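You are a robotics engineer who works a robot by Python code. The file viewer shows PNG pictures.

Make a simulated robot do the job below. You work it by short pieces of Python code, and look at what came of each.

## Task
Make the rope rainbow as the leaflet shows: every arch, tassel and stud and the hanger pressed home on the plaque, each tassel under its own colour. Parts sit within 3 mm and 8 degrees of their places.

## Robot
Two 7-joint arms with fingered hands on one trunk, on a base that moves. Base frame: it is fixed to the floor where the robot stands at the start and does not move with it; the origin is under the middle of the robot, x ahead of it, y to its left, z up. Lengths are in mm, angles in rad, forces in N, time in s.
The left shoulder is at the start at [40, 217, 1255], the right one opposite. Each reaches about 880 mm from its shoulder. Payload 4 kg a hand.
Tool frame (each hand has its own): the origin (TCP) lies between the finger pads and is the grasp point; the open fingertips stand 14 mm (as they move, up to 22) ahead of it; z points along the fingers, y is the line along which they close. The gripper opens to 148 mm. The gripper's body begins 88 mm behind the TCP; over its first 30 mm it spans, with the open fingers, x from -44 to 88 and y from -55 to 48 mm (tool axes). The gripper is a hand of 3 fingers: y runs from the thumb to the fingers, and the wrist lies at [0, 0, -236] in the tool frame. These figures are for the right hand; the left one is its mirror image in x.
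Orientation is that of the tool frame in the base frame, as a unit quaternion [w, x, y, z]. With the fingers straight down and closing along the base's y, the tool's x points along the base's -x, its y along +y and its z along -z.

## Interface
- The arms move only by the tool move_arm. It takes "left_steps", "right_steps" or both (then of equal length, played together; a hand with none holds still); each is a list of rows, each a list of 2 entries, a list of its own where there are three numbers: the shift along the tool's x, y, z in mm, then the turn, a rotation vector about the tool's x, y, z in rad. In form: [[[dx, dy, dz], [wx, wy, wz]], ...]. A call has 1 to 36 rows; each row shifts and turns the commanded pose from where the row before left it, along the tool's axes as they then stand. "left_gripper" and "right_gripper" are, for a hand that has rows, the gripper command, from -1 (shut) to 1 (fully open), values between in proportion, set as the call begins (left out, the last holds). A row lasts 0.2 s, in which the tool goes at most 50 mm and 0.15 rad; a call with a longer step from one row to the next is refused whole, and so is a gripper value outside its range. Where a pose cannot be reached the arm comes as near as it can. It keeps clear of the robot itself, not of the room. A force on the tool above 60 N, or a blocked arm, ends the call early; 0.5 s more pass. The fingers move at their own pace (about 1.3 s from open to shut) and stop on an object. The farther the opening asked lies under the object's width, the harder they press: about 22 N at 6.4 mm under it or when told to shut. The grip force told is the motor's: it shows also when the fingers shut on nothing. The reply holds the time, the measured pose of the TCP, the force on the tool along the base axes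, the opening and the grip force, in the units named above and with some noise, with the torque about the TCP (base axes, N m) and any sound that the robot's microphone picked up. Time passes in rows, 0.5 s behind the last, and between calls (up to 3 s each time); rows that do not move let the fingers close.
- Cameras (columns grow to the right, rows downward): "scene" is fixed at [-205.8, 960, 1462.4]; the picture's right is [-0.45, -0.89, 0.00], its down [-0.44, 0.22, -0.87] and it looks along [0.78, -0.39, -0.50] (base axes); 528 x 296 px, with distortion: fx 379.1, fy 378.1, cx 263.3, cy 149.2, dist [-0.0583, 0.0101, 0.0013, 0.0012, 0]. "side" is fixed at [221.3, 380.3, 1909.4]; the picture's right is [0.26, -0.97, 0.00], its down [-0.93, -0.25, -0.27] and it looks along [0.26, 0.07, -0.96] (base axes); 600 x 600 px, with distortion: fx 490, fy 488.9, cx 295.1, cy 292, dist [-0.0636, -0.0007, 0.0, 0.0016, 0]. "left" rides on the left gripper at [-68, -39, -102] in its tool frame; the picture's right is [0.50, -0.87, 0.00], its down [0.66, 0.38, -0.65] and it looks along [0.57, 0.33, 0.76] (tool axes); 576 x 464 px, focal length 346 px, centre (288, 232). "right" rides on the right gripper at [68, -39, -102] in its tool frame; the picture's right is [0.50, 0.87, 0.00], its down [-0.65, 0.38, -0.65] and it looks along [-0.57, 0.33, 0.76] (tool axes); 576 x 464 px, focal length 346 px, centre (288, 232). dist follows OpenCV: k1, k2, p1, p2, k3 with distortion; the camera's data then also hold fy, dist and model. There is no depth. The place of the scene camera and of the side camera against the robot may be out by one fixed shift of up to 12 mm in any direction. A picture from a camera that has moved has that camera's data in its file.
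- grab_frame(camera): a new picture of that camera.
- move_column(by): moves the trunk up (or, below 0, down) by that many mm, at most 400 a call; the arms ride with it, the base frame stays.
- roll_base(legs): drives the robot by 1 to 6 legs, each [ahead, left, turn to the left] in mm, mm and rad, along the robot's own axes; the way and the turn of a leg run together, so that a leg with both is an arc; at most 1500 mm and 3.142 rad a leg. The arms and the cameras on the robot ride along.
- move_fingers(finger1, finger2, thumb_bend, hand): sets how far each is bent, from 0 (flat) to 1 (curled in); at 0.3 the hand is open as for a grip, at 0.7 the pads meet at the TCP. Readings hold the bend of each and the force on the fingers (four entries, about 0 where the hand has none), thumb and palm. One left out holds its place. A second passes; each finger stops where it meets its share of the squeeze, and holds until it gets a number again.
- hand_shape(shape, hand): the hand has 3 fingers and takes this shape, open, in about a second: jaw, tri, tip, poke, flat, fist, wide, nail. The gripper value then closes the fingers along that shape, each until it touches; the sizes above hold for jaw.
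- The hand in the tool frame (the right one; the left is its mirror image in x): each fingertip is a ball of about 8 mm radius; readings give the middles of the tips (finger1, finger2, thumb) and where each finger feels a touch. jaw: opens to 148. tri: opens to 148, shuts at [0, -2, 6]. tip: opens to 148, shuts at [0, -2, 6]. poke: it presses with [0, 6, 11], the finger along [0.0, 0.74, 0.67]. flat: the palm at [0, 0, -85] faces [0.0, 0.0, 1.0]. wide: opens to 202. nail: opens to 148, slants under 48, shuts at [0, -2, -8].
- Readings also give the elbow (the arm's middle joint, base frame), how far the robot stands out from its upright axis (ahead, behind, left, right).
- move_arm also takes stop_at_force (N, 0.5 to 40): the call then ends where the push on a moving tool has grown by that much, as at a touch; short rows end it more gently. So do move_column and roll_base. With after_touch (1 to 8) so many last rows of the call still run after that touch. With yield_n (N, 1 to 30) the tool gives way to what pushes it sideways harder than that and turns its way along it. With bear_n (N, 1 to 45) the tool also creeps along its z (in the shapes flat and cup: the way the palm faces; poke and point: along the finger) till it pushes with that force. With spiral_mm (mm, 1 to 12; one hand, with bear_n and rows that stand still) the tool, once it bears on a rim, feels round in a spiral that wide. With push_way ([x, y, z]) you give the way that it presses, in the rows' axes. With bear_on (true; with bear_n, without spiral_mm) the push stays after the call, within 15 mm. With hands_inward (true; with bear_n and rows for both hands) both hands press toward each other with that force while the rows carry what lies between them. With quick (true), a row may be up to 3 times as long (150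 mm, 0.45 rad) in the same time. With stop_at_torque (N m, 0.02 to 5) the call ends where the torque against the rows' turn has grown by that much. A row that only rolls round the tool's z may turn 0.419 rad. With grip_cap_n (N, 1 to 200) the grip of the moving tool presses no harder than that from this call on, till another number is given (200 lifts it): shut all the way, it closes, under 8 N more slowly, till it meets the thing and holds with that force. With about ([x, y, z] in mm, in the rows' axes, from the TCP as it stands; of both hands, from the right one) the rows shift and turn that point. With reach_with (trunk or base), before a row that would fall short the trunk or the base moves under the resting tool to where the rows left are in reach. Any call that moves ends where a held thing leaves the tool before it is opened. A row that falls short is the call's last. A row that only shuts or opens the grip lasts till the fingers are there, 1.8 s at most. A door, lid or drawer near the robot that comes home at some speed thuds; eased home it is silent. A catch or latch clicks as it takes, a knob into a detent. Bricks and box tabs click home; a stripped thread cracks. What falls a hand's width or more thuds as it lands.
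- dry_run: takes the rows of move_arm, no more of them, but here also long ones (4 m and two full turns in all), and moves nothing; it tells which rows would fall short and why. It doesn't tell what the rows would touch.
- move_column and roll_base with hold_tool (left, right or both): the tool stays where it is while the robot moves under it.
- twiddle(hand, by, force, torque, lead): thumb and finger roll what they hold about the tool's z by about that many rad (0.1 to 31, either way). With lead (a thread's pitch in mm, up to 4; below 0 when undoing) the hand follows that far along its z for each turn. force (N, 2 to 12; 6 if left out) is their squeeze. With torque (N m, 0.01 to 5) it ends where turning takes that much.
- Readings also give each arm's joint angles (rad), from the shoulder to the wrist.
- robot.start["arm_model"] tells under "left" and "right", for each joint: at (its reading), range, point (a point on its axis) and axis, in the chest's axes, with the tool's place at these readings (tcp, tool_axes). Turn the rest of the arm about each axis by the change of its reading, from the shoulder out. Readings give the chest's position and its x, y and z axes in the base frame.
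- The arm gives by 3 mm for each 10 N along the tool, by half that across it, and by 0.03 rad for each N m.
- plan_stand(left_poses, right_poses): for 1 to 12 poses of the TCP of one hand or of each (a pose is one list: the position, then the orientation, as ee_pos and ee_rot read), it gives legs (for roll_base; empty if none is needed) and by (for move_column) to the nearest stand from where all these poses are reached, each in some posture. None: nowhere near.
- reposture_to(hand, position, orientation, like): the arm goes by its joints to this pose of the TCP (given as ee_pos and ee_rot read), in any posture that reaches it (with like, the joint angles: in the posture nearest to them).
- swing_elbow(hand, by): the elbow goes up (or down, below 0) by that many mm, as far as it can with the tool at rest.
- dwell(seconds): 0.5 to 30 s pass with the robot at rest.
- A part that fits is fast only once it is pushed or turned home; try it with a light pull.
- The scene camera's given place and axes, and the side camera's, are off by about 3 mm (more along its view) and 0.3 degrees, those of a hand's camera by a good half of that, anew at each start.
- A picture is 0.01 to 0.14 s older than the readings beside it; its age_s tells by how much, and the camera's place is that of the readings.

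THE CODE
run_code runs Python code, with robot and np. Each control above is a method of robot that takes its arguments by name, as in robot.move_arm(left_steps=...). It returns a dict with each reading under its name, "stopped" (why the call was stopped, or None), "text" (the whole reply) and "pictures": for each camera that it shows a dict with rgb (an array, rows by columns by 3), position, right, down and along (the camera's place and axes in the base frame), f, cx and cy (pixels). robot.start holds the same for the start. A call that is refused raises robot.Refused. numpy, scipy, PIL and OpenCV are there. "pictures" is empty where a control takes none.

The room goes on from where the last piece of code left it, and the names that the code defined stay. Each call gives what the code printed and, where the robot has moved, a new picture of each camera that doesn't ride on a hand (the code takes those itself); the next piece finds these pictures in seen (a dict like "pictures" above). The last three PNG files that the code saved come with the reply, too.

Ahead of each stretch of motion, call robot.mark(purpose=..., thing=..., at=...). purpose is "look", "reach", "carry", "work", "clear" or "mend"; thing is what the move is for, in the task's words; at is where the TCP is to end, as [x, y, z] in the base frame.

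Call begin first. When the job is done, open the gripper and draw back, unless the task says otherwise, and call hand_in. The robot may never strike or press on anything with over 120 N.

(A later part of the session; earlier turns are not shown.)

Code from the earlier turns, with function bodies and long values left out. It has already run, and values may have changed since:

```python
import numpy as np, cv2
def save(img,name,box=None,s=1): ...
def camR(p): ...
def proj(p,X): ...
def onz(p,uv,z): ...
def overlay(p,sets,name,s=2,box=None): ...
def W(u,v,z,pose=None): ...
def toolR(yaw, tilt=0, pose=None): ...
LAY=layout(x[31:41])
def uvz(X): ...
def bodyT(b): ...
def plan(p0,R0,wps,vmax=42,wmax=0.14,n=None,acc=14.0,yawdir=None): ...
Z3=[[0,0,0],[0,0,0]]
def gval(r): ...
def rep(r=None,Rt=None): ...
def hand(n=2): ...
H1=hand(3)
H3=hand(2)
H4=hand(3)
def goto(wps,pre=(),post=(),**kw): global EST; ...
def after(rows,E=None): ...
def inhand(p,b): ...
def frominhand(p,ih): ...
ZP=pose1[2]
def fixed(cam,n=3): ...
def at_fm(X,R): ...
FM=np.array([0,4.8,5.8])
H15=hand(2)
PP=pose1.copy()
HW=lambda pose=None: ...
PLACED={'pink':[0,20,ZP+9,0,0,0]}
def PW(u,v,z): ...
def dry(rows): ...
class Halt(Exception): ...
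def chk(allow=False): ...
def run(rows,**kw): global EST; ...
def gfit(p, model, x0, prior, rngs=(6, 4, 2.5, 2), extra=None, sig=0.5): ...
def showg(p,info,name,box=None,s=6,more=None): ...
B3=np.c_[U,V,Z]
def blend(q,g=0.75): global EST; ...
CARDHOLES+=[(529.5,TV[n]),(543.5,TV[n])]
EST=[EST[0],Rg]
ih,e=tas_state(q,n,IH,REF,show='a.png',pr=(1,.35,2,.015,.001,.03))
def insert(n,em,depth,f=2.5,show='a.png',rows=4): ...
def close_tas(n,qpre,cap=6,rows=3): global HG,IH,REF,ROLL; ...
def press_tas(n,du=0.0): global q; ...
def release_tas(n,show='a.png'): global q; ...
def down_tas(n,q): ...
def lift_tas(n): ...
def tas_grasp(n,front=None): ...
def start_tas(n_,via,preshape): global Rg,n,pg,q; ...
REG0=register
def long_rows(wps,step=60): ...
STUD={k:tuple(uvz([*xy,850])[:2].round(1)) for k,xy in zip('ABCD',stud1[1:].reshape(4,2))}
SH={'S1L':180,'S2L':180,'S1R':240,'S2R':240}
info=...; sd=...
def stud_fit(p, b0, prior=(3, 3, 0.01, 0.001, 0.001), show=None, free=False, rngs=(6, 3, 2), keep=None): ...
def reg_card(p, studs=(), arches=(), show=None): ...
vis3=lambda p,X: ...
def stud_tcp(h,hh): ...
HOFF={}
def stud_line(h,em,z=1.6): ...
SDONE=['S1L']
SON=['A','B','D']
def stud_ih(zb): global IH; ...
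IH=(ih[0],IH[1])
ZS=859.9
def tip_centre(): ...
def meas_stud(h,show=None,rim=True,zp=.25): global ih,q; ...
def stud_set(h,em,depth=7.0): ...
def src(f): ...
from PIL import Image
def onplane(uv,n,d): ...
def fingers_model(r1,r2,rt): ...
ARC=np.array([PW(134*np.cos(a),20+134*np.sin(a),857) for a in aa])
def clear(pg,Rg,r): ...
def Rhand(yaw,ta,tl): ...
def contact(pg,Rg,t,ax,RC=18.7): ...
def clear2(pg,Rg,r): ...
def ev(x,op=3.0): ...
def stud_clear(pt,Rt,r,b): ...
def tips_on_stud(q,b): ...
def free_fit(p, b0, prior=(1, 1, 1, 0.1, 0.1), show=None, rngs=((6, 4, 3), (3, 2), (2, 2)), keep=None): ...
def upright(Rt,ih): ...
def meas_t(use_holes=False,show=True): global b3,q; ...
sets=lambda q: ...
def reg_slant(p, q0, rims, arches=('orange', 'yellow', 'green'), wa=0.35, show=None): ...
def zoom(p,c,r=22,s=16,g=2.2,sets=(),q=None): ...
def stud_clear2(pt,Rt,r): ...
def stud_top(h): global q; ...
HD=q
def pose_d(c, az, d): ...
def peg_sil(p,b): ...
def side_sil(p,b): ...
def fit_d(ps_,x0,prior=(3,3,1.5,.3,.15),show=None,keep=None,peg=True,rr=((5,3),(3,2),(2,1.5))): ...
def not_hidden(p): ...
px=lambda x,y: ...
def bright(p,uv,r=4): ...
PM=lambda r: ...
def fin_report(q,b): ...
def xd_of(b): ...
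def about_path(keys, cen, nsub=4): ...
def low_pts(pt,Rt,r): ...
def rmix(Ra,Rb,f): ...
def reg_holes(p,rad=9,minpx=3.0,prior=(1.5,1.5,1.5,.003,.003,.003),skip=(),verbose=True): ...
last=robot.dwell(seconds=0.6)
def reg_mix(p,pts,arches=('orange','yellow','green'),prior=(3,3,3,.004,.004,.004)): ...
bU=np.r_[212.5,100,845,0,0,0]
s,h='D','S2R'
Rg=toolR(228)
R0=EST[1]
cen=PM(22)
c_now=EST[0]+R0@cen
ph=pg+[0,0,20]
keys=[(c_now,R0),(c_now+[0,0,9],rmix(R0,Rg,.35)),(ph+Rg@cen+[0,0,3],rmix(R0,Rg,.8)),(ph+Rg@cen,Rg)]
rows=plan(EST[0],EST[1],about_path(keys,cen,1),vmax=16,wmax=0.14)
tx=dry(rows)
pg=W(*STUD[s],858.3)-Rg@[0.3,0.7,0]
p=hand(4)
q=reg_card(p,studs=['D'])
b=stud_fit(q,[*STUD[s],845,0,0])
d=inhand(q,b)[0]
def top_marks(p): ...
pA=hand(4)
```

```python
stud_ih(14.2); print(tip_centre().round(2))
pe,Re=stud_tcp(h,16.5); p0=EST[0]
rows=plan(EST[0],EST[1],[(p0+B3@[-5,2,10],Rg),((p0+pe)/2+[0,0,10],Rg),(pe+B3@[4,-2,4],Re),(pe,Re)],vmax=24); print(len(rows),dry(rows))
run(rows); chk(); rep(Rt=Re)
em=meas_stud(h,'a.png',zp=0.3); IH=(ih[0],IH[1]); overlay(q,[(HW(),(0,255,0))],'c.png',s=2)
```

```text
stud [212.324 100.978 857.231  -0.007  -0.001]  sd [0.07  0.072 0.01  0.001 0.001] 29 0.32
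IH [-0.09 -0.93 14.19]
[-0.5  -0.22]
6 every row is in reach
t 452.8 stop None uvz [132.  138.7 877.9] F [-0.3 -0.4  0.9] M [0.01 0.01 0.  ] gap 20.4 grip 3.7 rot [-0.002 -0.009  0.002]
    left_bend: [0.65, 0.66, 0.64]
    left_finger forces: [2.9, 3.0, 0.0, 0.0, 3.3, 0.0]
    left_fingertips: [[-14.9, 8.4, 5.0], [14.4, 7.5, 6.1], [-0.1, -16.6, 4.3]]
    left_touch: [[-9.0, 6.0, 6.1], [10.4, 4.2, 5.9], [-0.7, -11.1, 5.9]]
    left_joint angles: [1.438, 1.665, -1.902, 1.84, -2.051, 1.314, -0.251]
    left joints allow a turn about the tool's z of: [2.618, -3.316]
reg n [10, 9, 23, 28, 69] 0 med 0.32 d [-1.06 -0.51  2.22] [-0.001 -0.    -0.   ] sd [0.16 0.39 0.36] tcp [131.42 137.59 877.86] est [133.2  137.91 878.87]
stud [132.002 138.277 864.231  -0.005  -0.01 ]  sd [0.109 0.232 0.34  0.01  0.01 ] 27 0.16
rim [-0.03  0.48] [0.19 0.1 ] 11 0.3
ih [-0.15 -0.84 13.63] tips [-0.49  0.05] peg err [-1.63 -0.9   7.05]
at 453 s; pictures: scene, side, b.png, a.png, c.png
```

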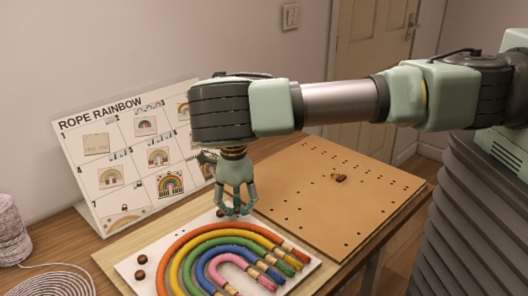

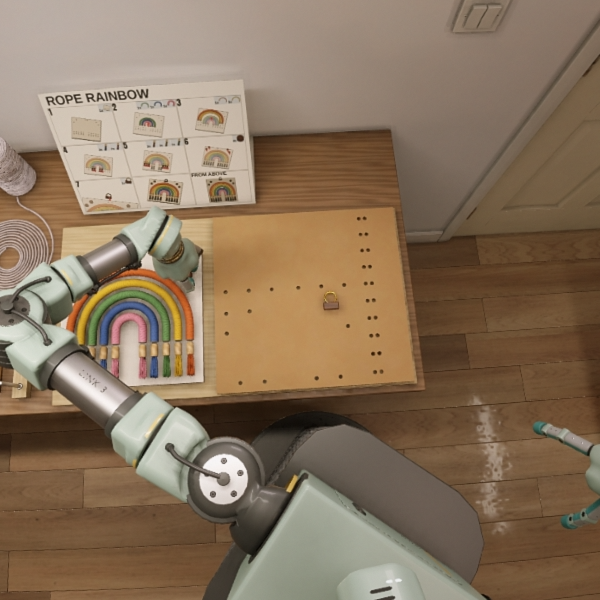

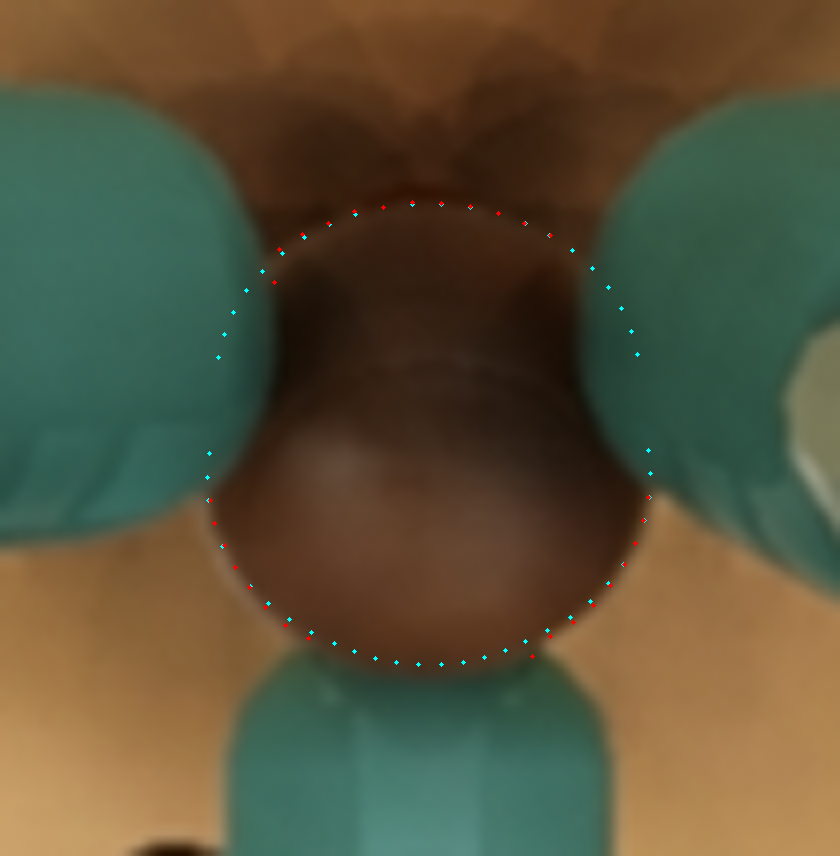

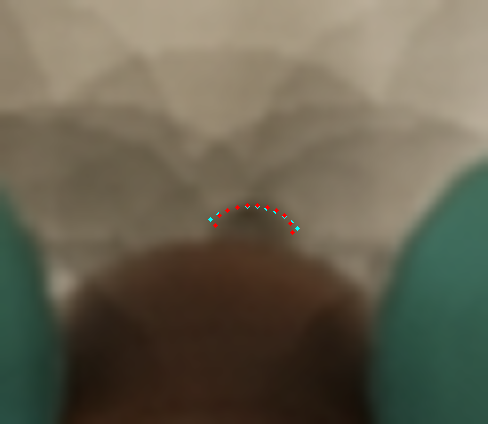

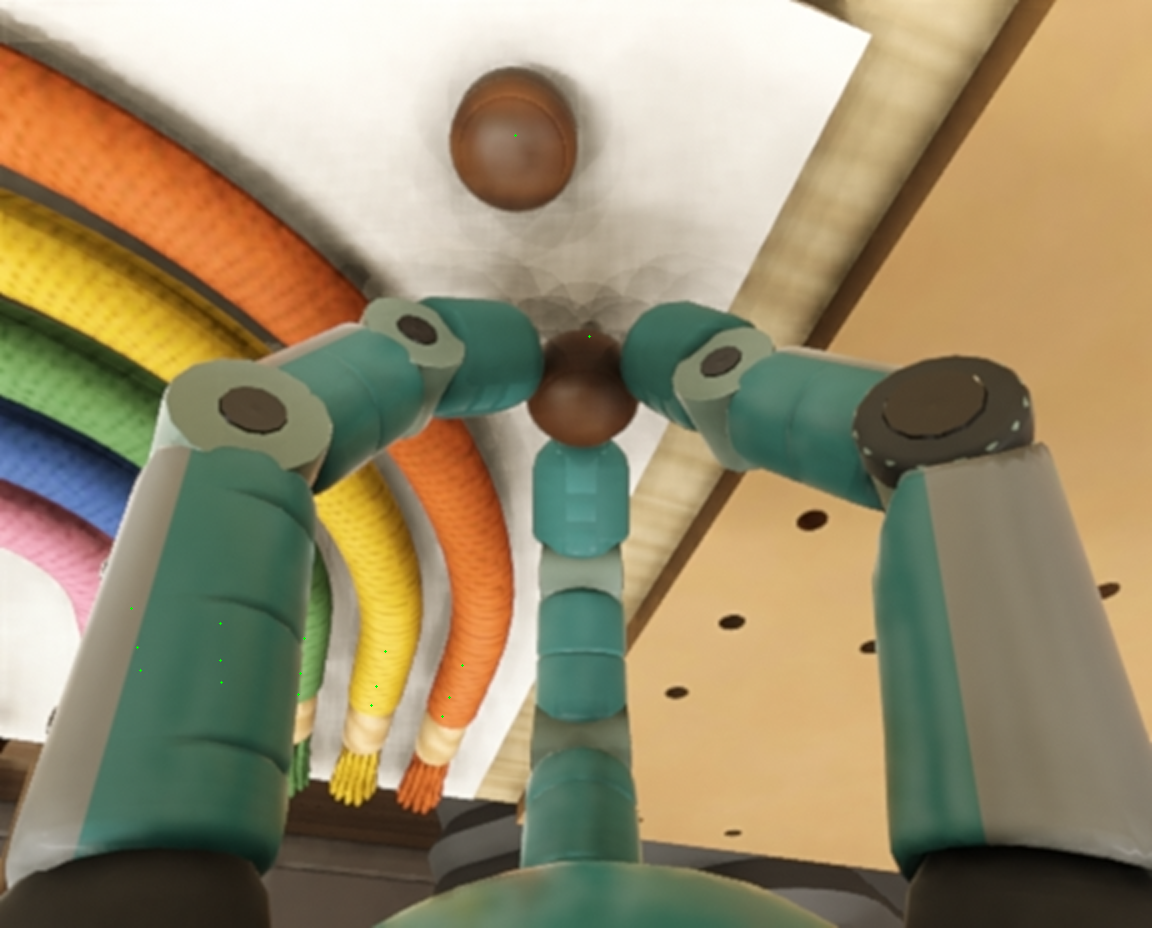

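```python
IH=(np.array([-0.15,-0.7,14.0]),IH[1])
em=stud_line(h,em,z=2.2)
if np.hypot(*em[:2])>1.2: em=stud_line(h,em,z=2.2)
if np.hypot(*em[:2])>1.2: raise Halt('not lined up')
em,sn=stud_set(h,em,depth=7.5); print(em,sn)
save(q['rgb'],'a.png',box=(220,130,360,270),s=6)
```

```text
reg n [10, 4, 20, 31, 69] 0 med 0.31 d [ 0.34 -0.68  0.81] [-0.    -0.001 -0.   ] sd [0.15 0.39 0.36] tcp [134.28 139.63 872.33] est [132.89 138.4  873.01]
stud [134.798 140.436 858.841  -0.005  -0.01 ]  sd [0.114 0.252 0.354 0.01  0.01 ] 27 0.23
ih [-0.27 -0.88 13.49] tips [-0.49  0.05] peg err [1.17 1.26 1.66]
reg n [10, 4, 18, 29, 71] 0 med 0.29 d [1.06 0.02 0.75] [-0.    -0.002 -0.   ] sd [0.15 0.39 0.36] tcp [133.3  138.69 872.55] est [133.22 138.5  872.87]
stud [133.876 139.322 858.826  -0.004  -0.009]  sd [0.105 0.22  0.297 0.01  0.01 ] 27 0.19
ih [-0.11 -0.79 13.73] tips [-0.32  0.15] peg err [0.24 0.15 1.65]
t 456.1 stop None uvz [133.78 139.57 862.  ] F [ 0.6 -1.  -0.4] M [ 0.03 -0.01  0.01] gap 19.9 grip 3.7 
    left_bend: [0.65, 0.65, 0.64]
    left_finger forces: [2.7, 2.6, 0.1, 0.1, 3.1, 0.0]
    left_fingertips: [[-14.9, 8.4, 5.0], [14.2, 8.5, 5.7], [-0.1, -16.6, 4.3]]
    left_touch: [[-9.2, 6.8, 6.0], [9.8, 3.6, 6.4], [-0.9, -10.9, 5.8]]
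    left_joint angles: [1.414, 1.642, -1.927, 1.819, -2.037, 1.253, -0.222]
    left joints allow a turn about the tool's z of: [2.793, -3.142]
reg n [9, 4, 19, 34, 70] 0 med 0.26 d [-0.92 -0.23  2.02] [-0.001 -0.002 -0.001] sd [0.14 0.38 0.34] tcp [132.88 138.22 863.6 ] est [133.12 138.57 863.4 ]
stud [133.505 138.871 849.692  -0.006  -0.01 ]  sd [0.093 0.165 0.221 0.01  0.01 ] 27 0.17
ih [-0.1  -0.85 13.91] tips [-0.32  0.15] peg err [-0.12 -0.32 -7.49]
[-0.124 -0.318 -7.485] False
at 456 s; pictures: scene, side, a.png
```

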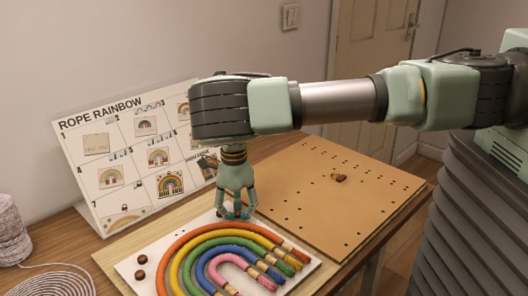

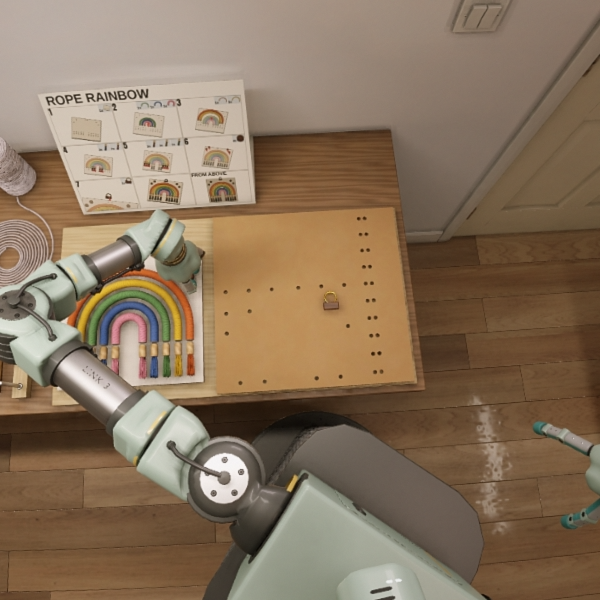

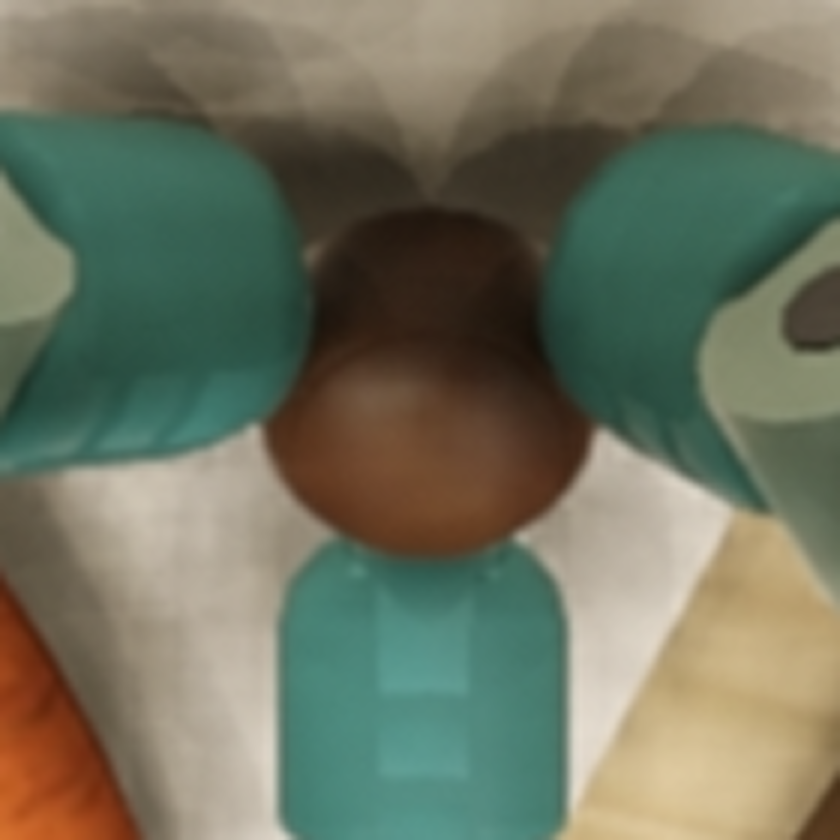

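```python
robot.mark(purpose='work',thing='stud',at=[float(a) for a in PW(*LAY[h],ZP+26)])
c=PW(*LAY[h],ZP)+B3@np.r_[HOFF.get(h,[0,0]),0]; R0=EST[1]
run([Z3]*2,left_gripper=gval(21),grip_cap_n=9); print('let go',last['stopped'],last['left_finger forces'],last['left_fingertips'])
if max(last['left_finger forces'])>1.0: raise Halt('still touching')
for k in range(2):
    goto([(np.r_[EST[0][:2],ZP+12+14+5.5],R0)],n=3)
    if not(last['stopped'] and 'left the tool' in last['stopped']): break
chk(); p=hand(3); q=REG0(p,arches=tuple(PLACED)); blend(q,0.9)
b=stud_fit(q,np.r_[uvz(c),0,0,0],prior=(1,1,.3,.01,.01),rngs=(4,3,2),show='a.png'); print('seat off',(b[:3]-uvz(c)).round(2))
if np.linalg.norm(b[:3]-uvz(c))>1.6: raise Halt('seat')
R0=EST[1]; top=W(b[0],b[1],ZP+12+14)
if EST[0][2]<top[2]+2.5: raise Halt('too low to shut')
goto([(top+[0,0,max(3,EST[0][2]-top[2]-1)],R0),(top+[0,0,-7],R0)],n=6,pre=[Z3],left_gripper=gval(9),stop_at_force=8); rep()
if 'snap' in last['text']: SDONE.append(h)
print(SDONE)
```

```text
let go None [0.0, 0.0, 0.1, 0.1, 0.1, 0.1] [[-18.0, 10.2, 6.0], [18.0, 9.7, 5.9], [-0.5, -21.1, 6.4]]
reg n [7, 9, 23, 31, 71] 0 med 0.3 d [-0.63 -0.17  1.1 ] [-0.001 -0.001 -0.001] sd [0.16 0.39 0.36] tcp [133.18 138.79 878.82] est [132.88 138.22 879.68]
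stud [133.725 138.956 848.151  -0.004  -0.002]  sd [0.087 0.158 0.239 0.01  0.009] 52 0.32
seat off [ 0.   -0.18 -0.03]
t 460.8 stop stopped in row 7 (left hand): the force on the tool changed by as much as was asked; the commanded pose now lies on the row's line, as far along as the tool got uvz [133.87 139.22 875.5 ] F [ 0.7 -1.4  1.9] M [-0.01  0.01 -0.01] gap 0.0 grip 9.1 
    left_bend: [0.7, 0.7, 0.7]
    left_finger forces: [0.0, 0.0, 0.1, 0.0, 0.0, 0.0]
    left_fingertips: [[-6.2, 3.1, 6.2], [5.7, 3.3, 5.7], [-0.4, -7.2, 6.1]]
    left_joint angles: [1.415, 1.655, -1.888, 1.834, -2.046, 1.306, -0.243]
    left joints allow a turn about the tool's z of: [2.793, -3.142]
    heard: snap
    stopped in row 7 (left hand): the force on the tool changed by as much as was asked; the commanded pose now lies on the row's line, as far along as the tool got
['S1L', 'S2L', 'S1R', 'S2R']
at 461 s; pictures: scene, side, a.png
```

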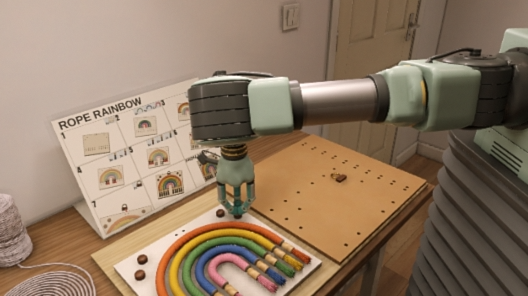

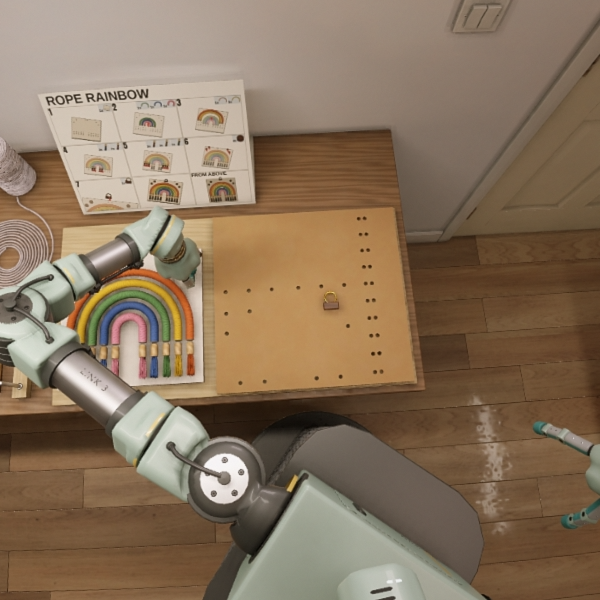

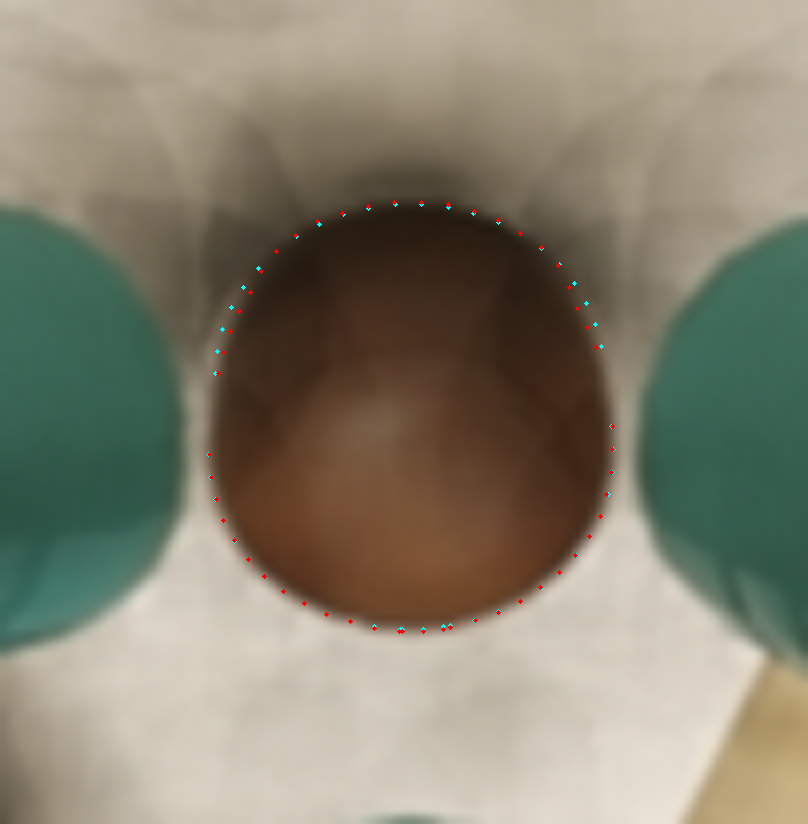

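```python
pics=[(k,v) for k,v in globals().items() if isinstance(v,dict) and 'rgb' in v and 'position' in v and v['rgb'].shape[:2]==(464,576)]
H0=W(446,54,850); good=[]
for k,v in pics:
    c=(H0-v['position'])@camR(v).T
    if c[2]>20:
        m=proj(v,H0)[0]
        if 0<m[0]<576 and -10<m[1]<464 and np.linalg.norm(c)<300: good.append((k,v,m,np.linalg.norm(c)))
seenid=set(); ims=[]
for k,v,m,d in sorted(good,key=lambda a:a[3]):
    if id(v['rgb']) in seenid: continue
    seenid.add(id(v['rgb'])); print(k,m.round(0),d.round(0),uvz(v['position']).round(0))
    r=int(32*346/d); pad=cv2.copyMakeBorder(v['rgb'],200,200,200,200,cv2.BORDER_CONSTANT); a=cv2.resize(pad[int(m[1])+200-r:int(m[1])+200+r,int(m[0])+200-r:int(m[0])+200+r],(400,400),interpolation=cv2.INTER_CUBIC); cv2.putText(a,k,(5,20),0,.7,(255,255,255),2); ims.append(a)
ims=ims[:9]; ims+=[np.zeros((400,400,3),np.uint8)]*((-len(ims))%3)
Image.fromarray(np.vstack([np.hstack(ims[i:i+3]) for i in range(0,len(ims),3)])).save('a.png')
ps=fixed('side',8); pc=fixed('scene',8)
a=[cv2.resize(P_['rgb'][int(m[1])-18:int(m[1])+18,int(m[0])-18:int(m[0])+18],None,fx=18,fy=18,interpolation=cv2.INTER_CUBIC) for P_ in(ps,pc) for m in [proj(P_,H0)[0]]]
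Image.fromarray(np.hstack(a)).save('b.png')
save(ps['rgb'],'c.png',box=(70,165,250,225),s=8)
```

```text
HD [277.   3.] 136.0 [441.  71. 985.]
H18r [571. 271.] 209.0 [277.   4. 963.]
H16 [570. 272.] 209.0 [277.   5. 963.]
H17r [570. 269.] 209.0 [278.   4. 963.]
raw [  1. 261.] 210.0 [279. 112. 964.]
H3 [  2. 258.] 211.0 [279. 112. 965.]
H15 [559. 261.] 212.0 [277.   6. 970.]
H14 [562. 235.] 222.0 [278.   2. 985.]
H1 [ 52. 202.] 240.0 [ 277.  113. 1011.]
H8r [319. 364.] 250.0 [259. 171. 968.]
H7r [318. 364.] 250.0 [259. 171. 968.]
H6 [318. 365.] 250.0 [258. 171. 967.]
H5r [315. 335.] 262.0 [259. 171. 990.]
H10 [316. 329.] 265.0 [258. 172. 995.]
H9r [317. 329.] 266.0 [257. 172. 996.]
H4 [ 68. 262.] 276.0 [ 227.   97. 1013.]
at 461 s; pictures: a.png, b.png, c.png
```

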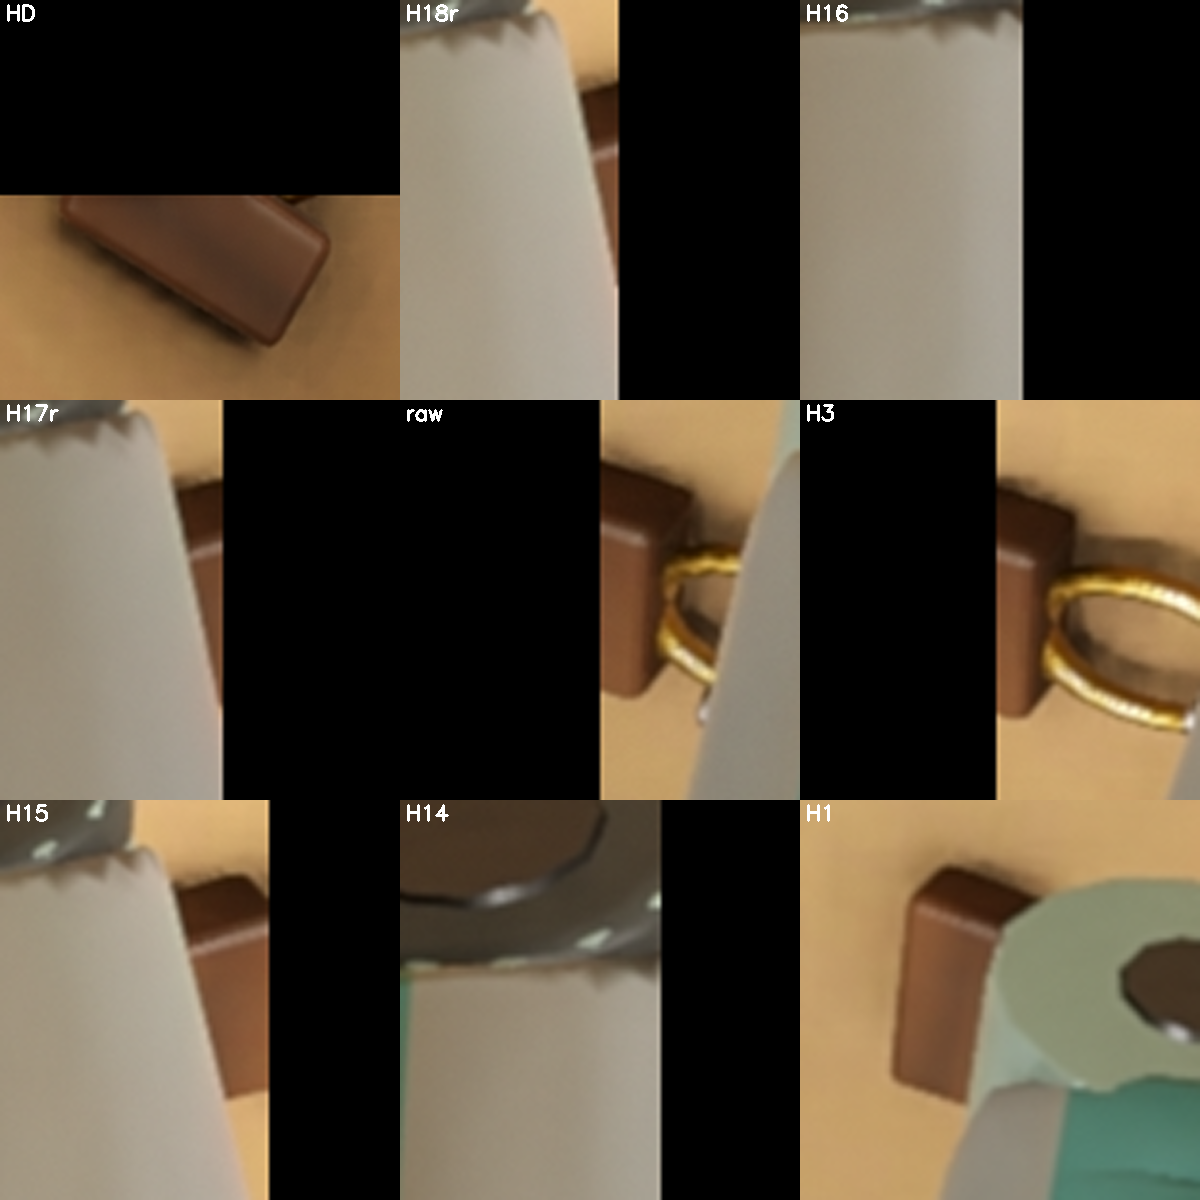

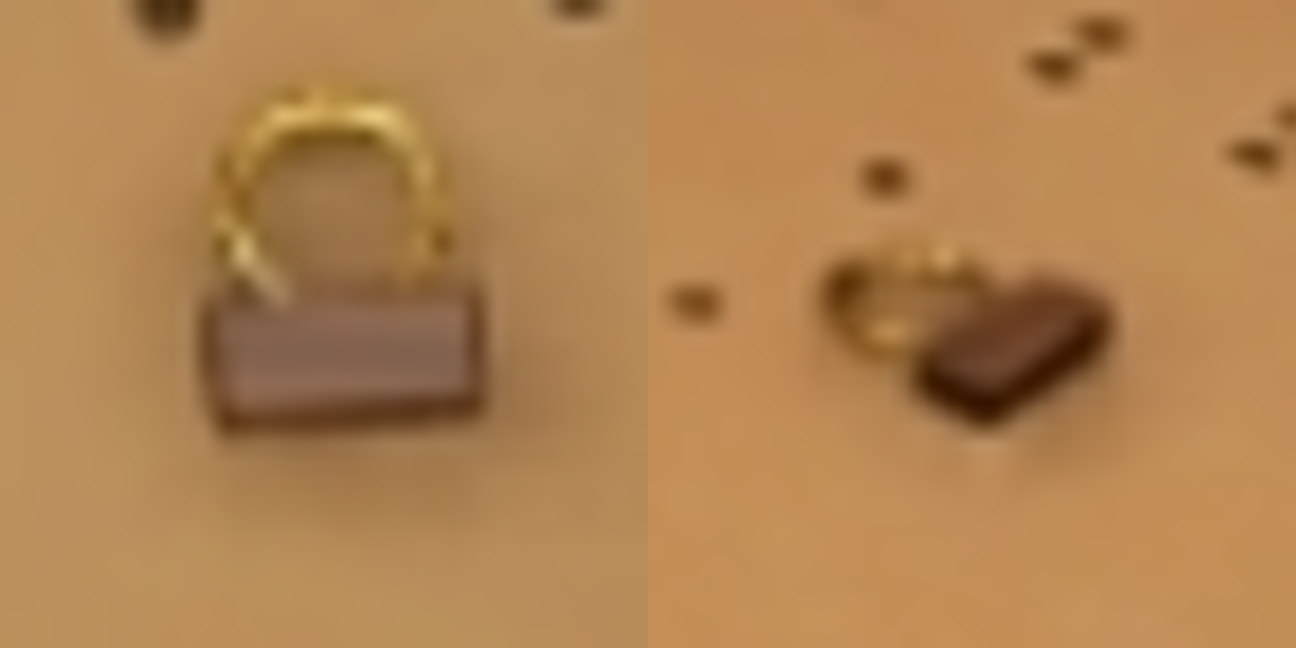

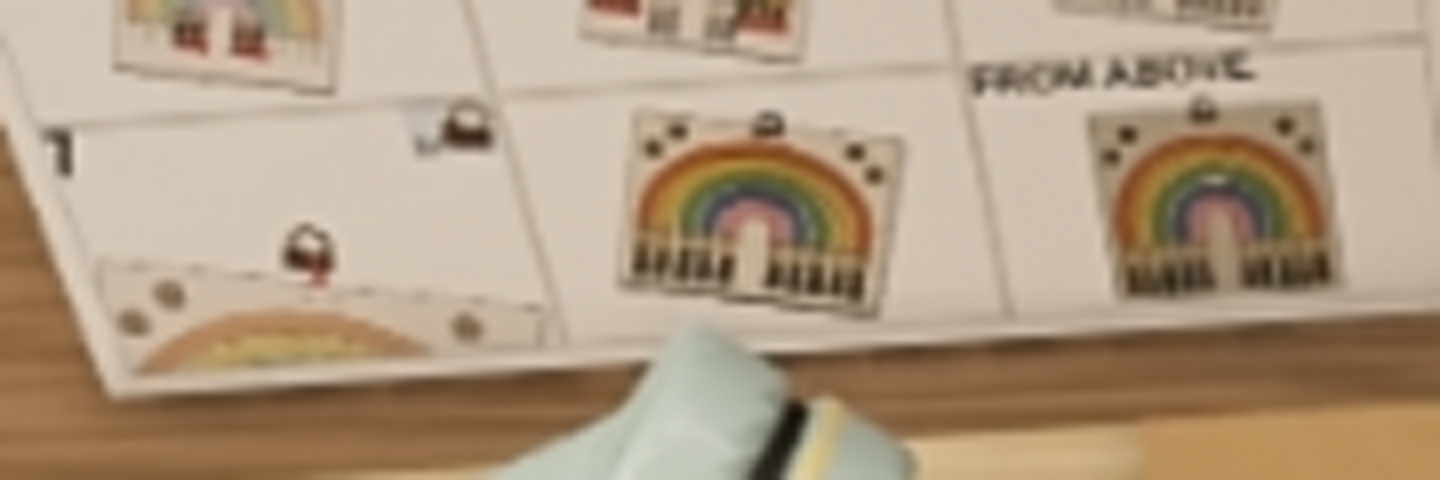

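```python
HB_=dict(L=34.,Wd=16.,H=11.)
def box_edges(p,b,S=None,n=9,inner=False,bev=1.0):
    # silhouette edges of a box; b: pose of the base centre
    S=S or HB_; t,Rm=bodyT(b); half=np.array([S['L']/2,S['Wd']/2,S['H']/2]); c=t+Rm[:,2]*half[2]; o=Rm.T@(p['position']-c); X=[];T=[];C=[]
    for k in range(3):
        i,j=(k+1)%3,(k+2)%3
        for si in(-1,1):
            for sj in(-1,1):
                vi=si*o[i]>half[i]; vj=sj*o[j]>half[j]
                if vi==vj: continue
                e=np.zeros(3); e[i]=si*half[i]; e[j]=sj*half[j]
                # rounded edge: tangent point
                m=e.copy(); m[i]-=si*bev; m[j]-=sj*bev; d=o-m; d[k]=0; d/=np.linalg.norm(d); nn=np.zeros(3); nn[i],nn[j]=-d[j],d[i]; nn*=np.sign(nn@e); e=m+bev*nn
                ss=np.linspace(-1,1,max(3,int(half[k])))*(half[k]-2.2)
                for s_ in ss:
                    x=e.copy(); x[k]=s_; X.append(c+Rm@x); T.append(Rm[:,k]); y=m*0.7; y[k]=s_; C.append(c+Rm@y)
    return np.array(X),np.array(T),np.array(C)
def box_wire(b,S=None):
    S=S or HB_; t,Rm=bodyT(b); half=np.array([S['L']/2,S['Wd']/2,S['H']/2]); P=[]
    for k in range(3):
        i,j=(k+1)%3,(k+2)%3
        for si in(-1,1):
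            for sj in(-1,1):
                for s_ in np.linspace(-1,1,int(half[k])+1):
                    x=np.zeros(3); x[i]=si*half[i]; x[j]=sj*half[j]; x[k]=s_*half[k]; P.append(t+Rm@(x+[0,0,half[2]]))
    return np.array(P)
for Hh in(10,11,12): print(Hh,[uvz(onz(HD,np.array([m])/2-.25,845+Hh))[0].round(1) for m in((441,14),(613,124),(662,39))])
def mkb(x): return np.r_[x[0],x[1],845,0,0,x[2]],dict(L=x[3],Wd=x[4],H=x[5])
x0=np.array([446,52,0,34,16,11.])
xh,sd,info=gfit(HD,lambda d:(HD,)+box_edges(HD,*mkb(x0+d)),np.zeros(6),[3,3,.08,1.5,1.5,.01],rngs=(8,5,3,2)); xh+=x0; print(xh.round(3),sd.round(2),info['n'],info['med']); showg(HD,info,'a.png')
ims=[]
for P_ in(H3,H15,H1,H4):
    m=proj(P_,W(446,54,850))[0].astype(int); box=(max(0,m[0]-50),m[1]-50,max(0,m[0]-50)+100,m[1]+50); box=box if box[2]<=576 else (476,box[1],576,box[3])
    overlay(P_,[(box_wire(*mkb(xh)),(0,255,255))],'tmp.png',s=6,box=box); ims.append(np.array(Image.open('tmp.png')))
Image.fromarray(np.vstack([np.hstack(ims[:2]),np.hstack(ims[2:])])).save('b.png')
overlay(ps,[(box_wire(*mkb(xh)),(0,255,255))],'c.png',s=18,box=(312,284,348,320))
```

```text
10 [array([430.7,  44.6, 855. ]), array([463. ,  44.5, 855. ]), array([463. ,  59.4, 855. ])]
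11 [array([430.8,  44.8, 856. ]), array([462.8,  44.7, 856. ]), array([462.9,  59.4, 856. ])]
12 [array([430.8,  45. , 857. ]), array([462.6,  44.9, 857. ]), array([462.7,  59.5, 857. ])]
Traceback (most recent call last):
  File "code225", line 30, in <module>
    xh,sd,info=gfit(HD,lambda d:(HD,)+box_edges(HD,*mkb(x0+d)),np.zeros(6),[3,3,.08,1.5,1.5,.01],rngs=(8,5,3,2)); xh+=x0; print(xh.round(3),sd.round(2),info['n'],info['med']); showg(HD,info,'a.png')
               ~~~~^^^^^^^^^^^^^^^^^^^^^^^^^^^^^^^^^^^^^^^^^^^^^^^^^^^^^^^^^^^^^^^^^^^^^^^^^^^^^^^^^^^^^^^^^^^^^
  File "code85", line 41, in gfit
    s=least_squares(ff,x,x_scale=prior); x=s.x
  File "code85", line 40, in ff
    r=f(x)/sc; return np.r_[sc*np.sign(r)*np.sqrt(np.log1p(r*r)),(x-x0)/prior]
      ~^^^
  File "code85", line 37, in f
    q,X,T,C=model(x); r=((proj(q,X[ok])-E)*Nn).sum(1)/sig
                                 ~^^^^
IndexError: boolean index did not match indexed array along axis 0; size of axis is 58 but size of corresponding boolean axis is 60
at 461 s; pictures: none, as the robot has not moved
```

```python
def box_sel(p,b,S=None):
    S=S or HB_; t,Rm=bodyT(b); half=np.array([S['L']/2,S['Wd']/2,S['H']/2]); o=Rm.T@(p['position']-t)-[0,0,half[2]]; out=[]
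    for k in range(3):
        i,j=(k+1)%3,(k+2)%3
        for si in(-1,1):
            for sj in(-1,1):
                if (si*o[i]>half[i])!=(sj*o[j]>half[j]): out.append((k,si,sj))
    return out
def box_edges(p,b,S=None,sel=None,bev=1.0):
    S=S or HB_; t,Rm=bodyT(b); half=np.array([S['L']/2,S['Wd']/2,S['H']/2]); c=t+Rm[:,2]*half[2]; o=Rm.T@(p['position']-c); X=[];T=[];C=[]
    for k,si,sj in sel:
        i,j=(k+1)%3,(k+2)%3; e=np.zeros(3); e[i]=si*half[i]; e[j]=sj*half[j]
        m=e.copy(); m[i]-=si*bev; m[j]-=sj*bev; d=o-m; d[k]=0; d/=np.linalg.norm(d); nn=np.zeros(3); nn[i],nn[j]=-d[j],d[i]; nn*=np.sign(nn@(np.sign(e))); e=m+bev*nn
        for s_ in np.linspace(-1,1,(17,8,5)[k])*(half[k]-2.2):
            x=e.copy(); x[k]=s_; X.append(c+Rm@x); T.append(Rm[:,k]); y=x-3*nn; C.append(c+Rm@y)
    return np.array(X),np.array(T),np.array(C)
x0=np.array([446.8,52,0,33,15.5,11.]); sel=box_sel(HD,*mkb(x0))
xh,sd,info=gfit(HD,lambda d:(HD,)+box_edges(HD,*mkb(x0+d),sel=sel),np.zeros(6),[3,3,.08,1.5,1.5,.01],rngs=(5,3,2)); xh+=x0; print(xh.round(3),sd.round(2),info['n'],info['med'])
overlay(HD,[(box_wire(*mkb(xh)),(0,255,255))],'a.png',s=7,box=(205,0,345,80))
ims=[]
for P_ in(H3,H15,H1,H4):
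    m=proj(P_,W(446,54,850))[0].astype(int); box=(max(0,m[0]-50),m[1]-50,max(0,m[0]-50)+100,m[1]+50); box=box if box[2]<=576 else (476,box[1],576,box[3])
    overlay(P_,[(box_wire(*mkb(xh)),(0,255,255))],'tmp.png',s=6,box=box); ims.append(np.array(Image.open('tmp.png')))
Image.fromarray(np.vstack([np.hstack(ims[:2]),np.hstack(ims[2:])])).save('b.png')
overlay(ps,[(box_wire(*mkb(xh)),(0,255,255))],'c.png',s=18,box=(312,284,348,320))
print({k:LAY[k] for k in('HL','HR')},PP,FM)
```

```text
[446.736  51.7     0.001  32.992  15.406  11.   ] [0.73 0.05 0.01 1.46 0.11 0.01] 30 0.14
{'HL': (np.float64(-10.000333488737857), np.float64(187.6888484163432)), 'HR': (np.float64(10.000333488737857), np.float64(187.6888484163432))} [302.85  771.126 848.178   0.33 ] [0.  4.8 5.8]
at 461 s; pictures: tmp.png, b.png, c.png
```

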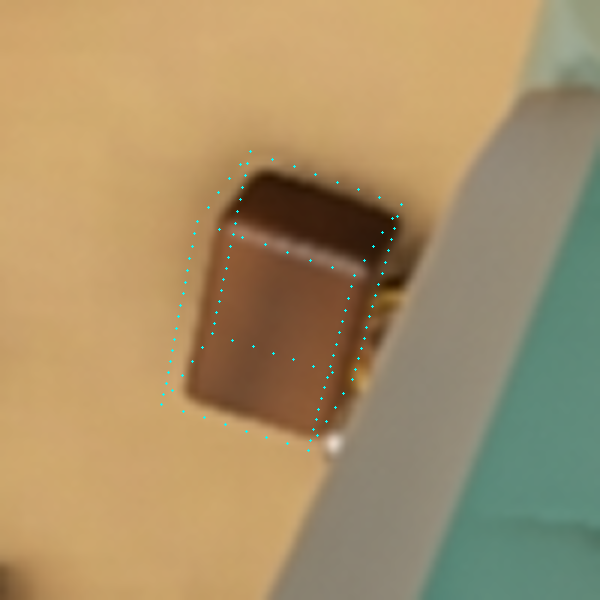

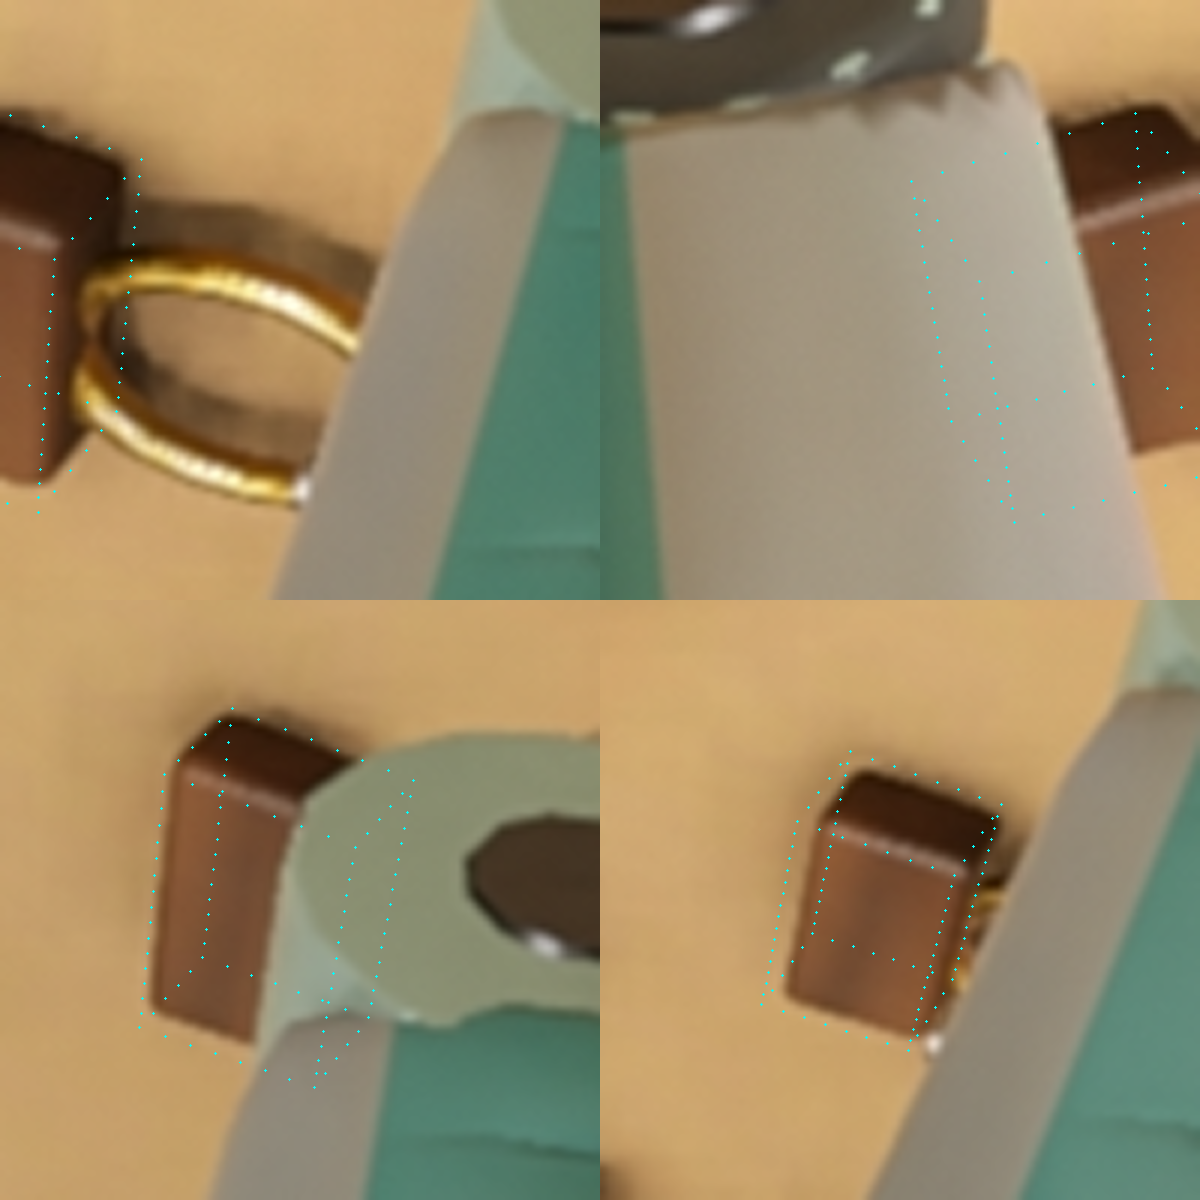

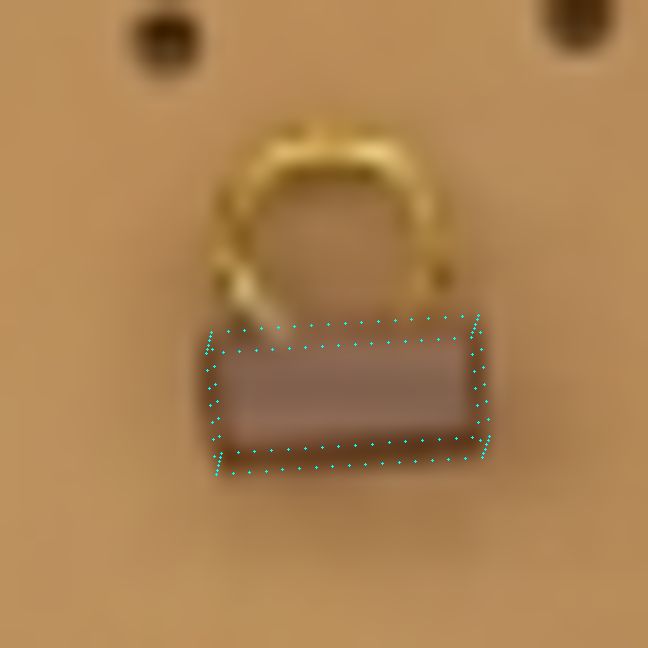

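```python
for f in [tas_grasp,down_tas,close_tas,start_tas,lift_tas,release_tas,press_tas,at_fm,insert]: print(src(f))
Rg=toolR(180); pg=W(446.7,51.8,859.3)-Rg@[0,-19,0]; pe=PW(0,187.7,ZP+14.3)-Rg@[0,-19,0]
print(dry(long_rows([(EST[0]+[0,0,25],EST[1]),(pg+[0,0,30],Rg),(pg,Rg),(pg+[0,0,30],Rg),(pe+[0,0,30],Rg),(pe,Rg)])))
print(clear2(pe,Rg,(9,9,44)) , np.linalg.norm((np.concatenate(fingers_model(12,12,44))@Rg.T+pe)[:,None]-ARC[None],axis=2).min()-17.5)
```

```text
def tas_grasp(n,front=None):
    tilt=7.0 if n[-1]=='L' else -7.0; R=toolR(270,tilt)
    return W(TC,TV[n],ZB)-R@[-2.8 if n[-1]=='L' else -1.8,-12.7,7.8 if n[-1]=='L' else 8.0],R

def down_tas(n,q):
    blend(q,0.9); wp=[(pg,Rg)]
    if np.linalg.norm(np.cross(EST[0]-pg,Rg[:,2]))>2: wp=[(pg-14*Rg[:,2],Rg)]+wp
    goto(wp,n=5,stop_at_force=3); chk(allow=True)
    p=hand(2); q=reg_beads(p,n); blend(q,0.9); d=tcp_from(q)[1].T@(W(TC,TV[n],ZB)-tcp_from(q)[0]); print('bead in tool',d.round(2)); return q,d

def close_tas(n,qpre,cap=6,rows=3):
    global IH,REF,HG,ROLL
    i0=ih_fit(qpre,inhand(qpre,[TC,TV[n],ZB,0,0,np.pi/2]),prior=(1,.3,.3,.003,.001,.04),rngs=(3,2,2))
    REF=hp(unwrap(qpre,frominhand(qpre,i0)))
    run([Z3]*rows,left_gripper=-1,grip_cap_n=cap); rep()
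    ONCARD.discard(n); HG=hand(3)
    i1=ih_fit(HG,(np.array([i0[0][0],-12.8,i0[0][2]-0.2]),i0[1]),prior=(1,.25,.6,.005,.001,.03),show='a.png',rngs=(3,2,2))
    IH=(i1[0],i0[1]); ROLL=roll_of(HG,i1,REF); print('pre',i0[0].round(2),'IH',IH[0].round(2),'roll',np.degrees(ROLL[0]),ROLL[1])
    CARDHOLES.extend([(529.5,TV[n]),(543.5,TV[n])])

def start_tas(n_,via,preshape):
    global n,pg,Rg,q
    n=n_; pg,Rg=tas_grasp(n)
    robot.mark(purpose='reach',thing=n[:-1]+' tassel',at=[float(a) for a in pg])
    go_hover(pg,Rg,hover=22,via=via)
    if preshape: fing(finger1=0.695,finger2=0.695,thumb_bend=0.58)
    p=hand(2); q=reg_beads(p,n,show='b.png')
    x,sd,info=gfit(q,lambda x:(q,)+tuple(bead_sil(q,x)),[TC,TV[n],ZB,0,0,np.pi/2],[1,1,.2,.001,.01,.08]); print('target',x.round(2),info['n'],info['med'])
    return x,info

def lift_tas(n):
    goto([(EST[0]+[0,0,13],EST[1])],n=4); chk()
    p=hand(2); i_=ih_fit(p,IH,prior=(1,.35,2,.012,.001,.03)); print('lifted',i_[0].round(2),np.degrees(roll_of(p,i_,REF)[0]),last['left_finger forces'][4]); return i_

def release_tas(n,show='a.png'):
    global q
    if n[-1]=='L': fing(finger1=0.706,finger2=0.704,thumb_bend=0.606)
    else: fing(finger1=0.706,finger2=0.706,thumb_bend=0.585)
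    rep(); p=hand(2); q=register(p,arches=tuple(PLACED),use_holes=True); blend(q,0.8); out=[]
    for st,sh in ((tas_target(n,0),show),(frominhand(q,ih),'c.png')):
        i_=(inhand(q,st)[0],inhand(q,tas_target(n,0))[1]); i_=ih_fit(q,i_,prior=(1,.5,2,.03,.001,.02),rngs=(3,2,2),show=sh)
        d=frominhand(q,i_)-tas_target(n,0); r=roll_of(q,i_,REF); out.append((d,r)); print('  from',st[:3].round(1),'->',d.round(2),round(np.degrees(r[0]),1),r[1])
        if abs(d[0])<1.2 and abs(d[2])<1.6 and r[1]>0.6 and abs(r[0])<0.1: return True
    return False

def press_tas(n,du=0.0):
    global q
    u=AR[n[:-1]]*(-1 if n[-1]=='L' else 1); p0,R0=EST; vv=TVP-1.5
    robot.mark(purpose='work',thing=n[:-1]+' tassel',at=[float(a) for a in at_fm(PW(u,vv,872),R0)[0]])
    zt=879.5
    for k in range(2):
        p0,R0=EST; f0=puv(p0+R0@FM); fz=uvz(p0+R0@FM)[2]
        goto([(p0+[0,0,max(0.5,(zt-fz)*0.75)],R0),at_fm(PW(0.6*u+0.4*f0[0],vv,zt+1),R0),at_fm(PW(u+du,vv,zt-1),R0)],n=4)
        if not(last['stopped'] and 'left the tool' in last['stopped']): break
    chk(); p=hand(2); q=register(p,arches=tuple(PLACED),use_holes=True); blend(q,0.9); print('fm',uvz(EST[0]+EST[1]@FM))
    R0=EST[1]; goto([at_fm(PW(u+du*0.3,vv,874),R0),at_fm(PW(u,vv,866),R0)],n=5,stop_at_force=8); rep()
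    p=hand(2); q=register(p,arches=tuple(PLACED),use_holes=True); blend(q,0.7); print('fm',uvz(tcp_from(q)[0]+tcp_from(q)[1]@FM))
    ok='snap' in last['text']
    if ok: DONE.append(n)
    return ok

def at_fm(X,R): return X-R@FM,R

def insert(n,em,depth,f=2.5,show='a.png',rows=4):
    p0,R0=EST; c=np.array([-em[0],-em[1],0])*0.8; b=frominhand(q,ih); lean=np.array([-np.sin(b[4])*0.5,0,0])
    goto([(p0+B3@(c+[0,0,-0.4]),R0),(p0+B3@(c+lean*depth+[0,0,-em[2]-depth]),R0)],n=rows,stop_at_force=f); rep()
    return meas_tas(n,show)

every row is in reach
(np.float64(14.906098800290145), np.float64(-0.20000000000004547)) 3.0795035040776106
at 461 s; pictures: scene, side
```

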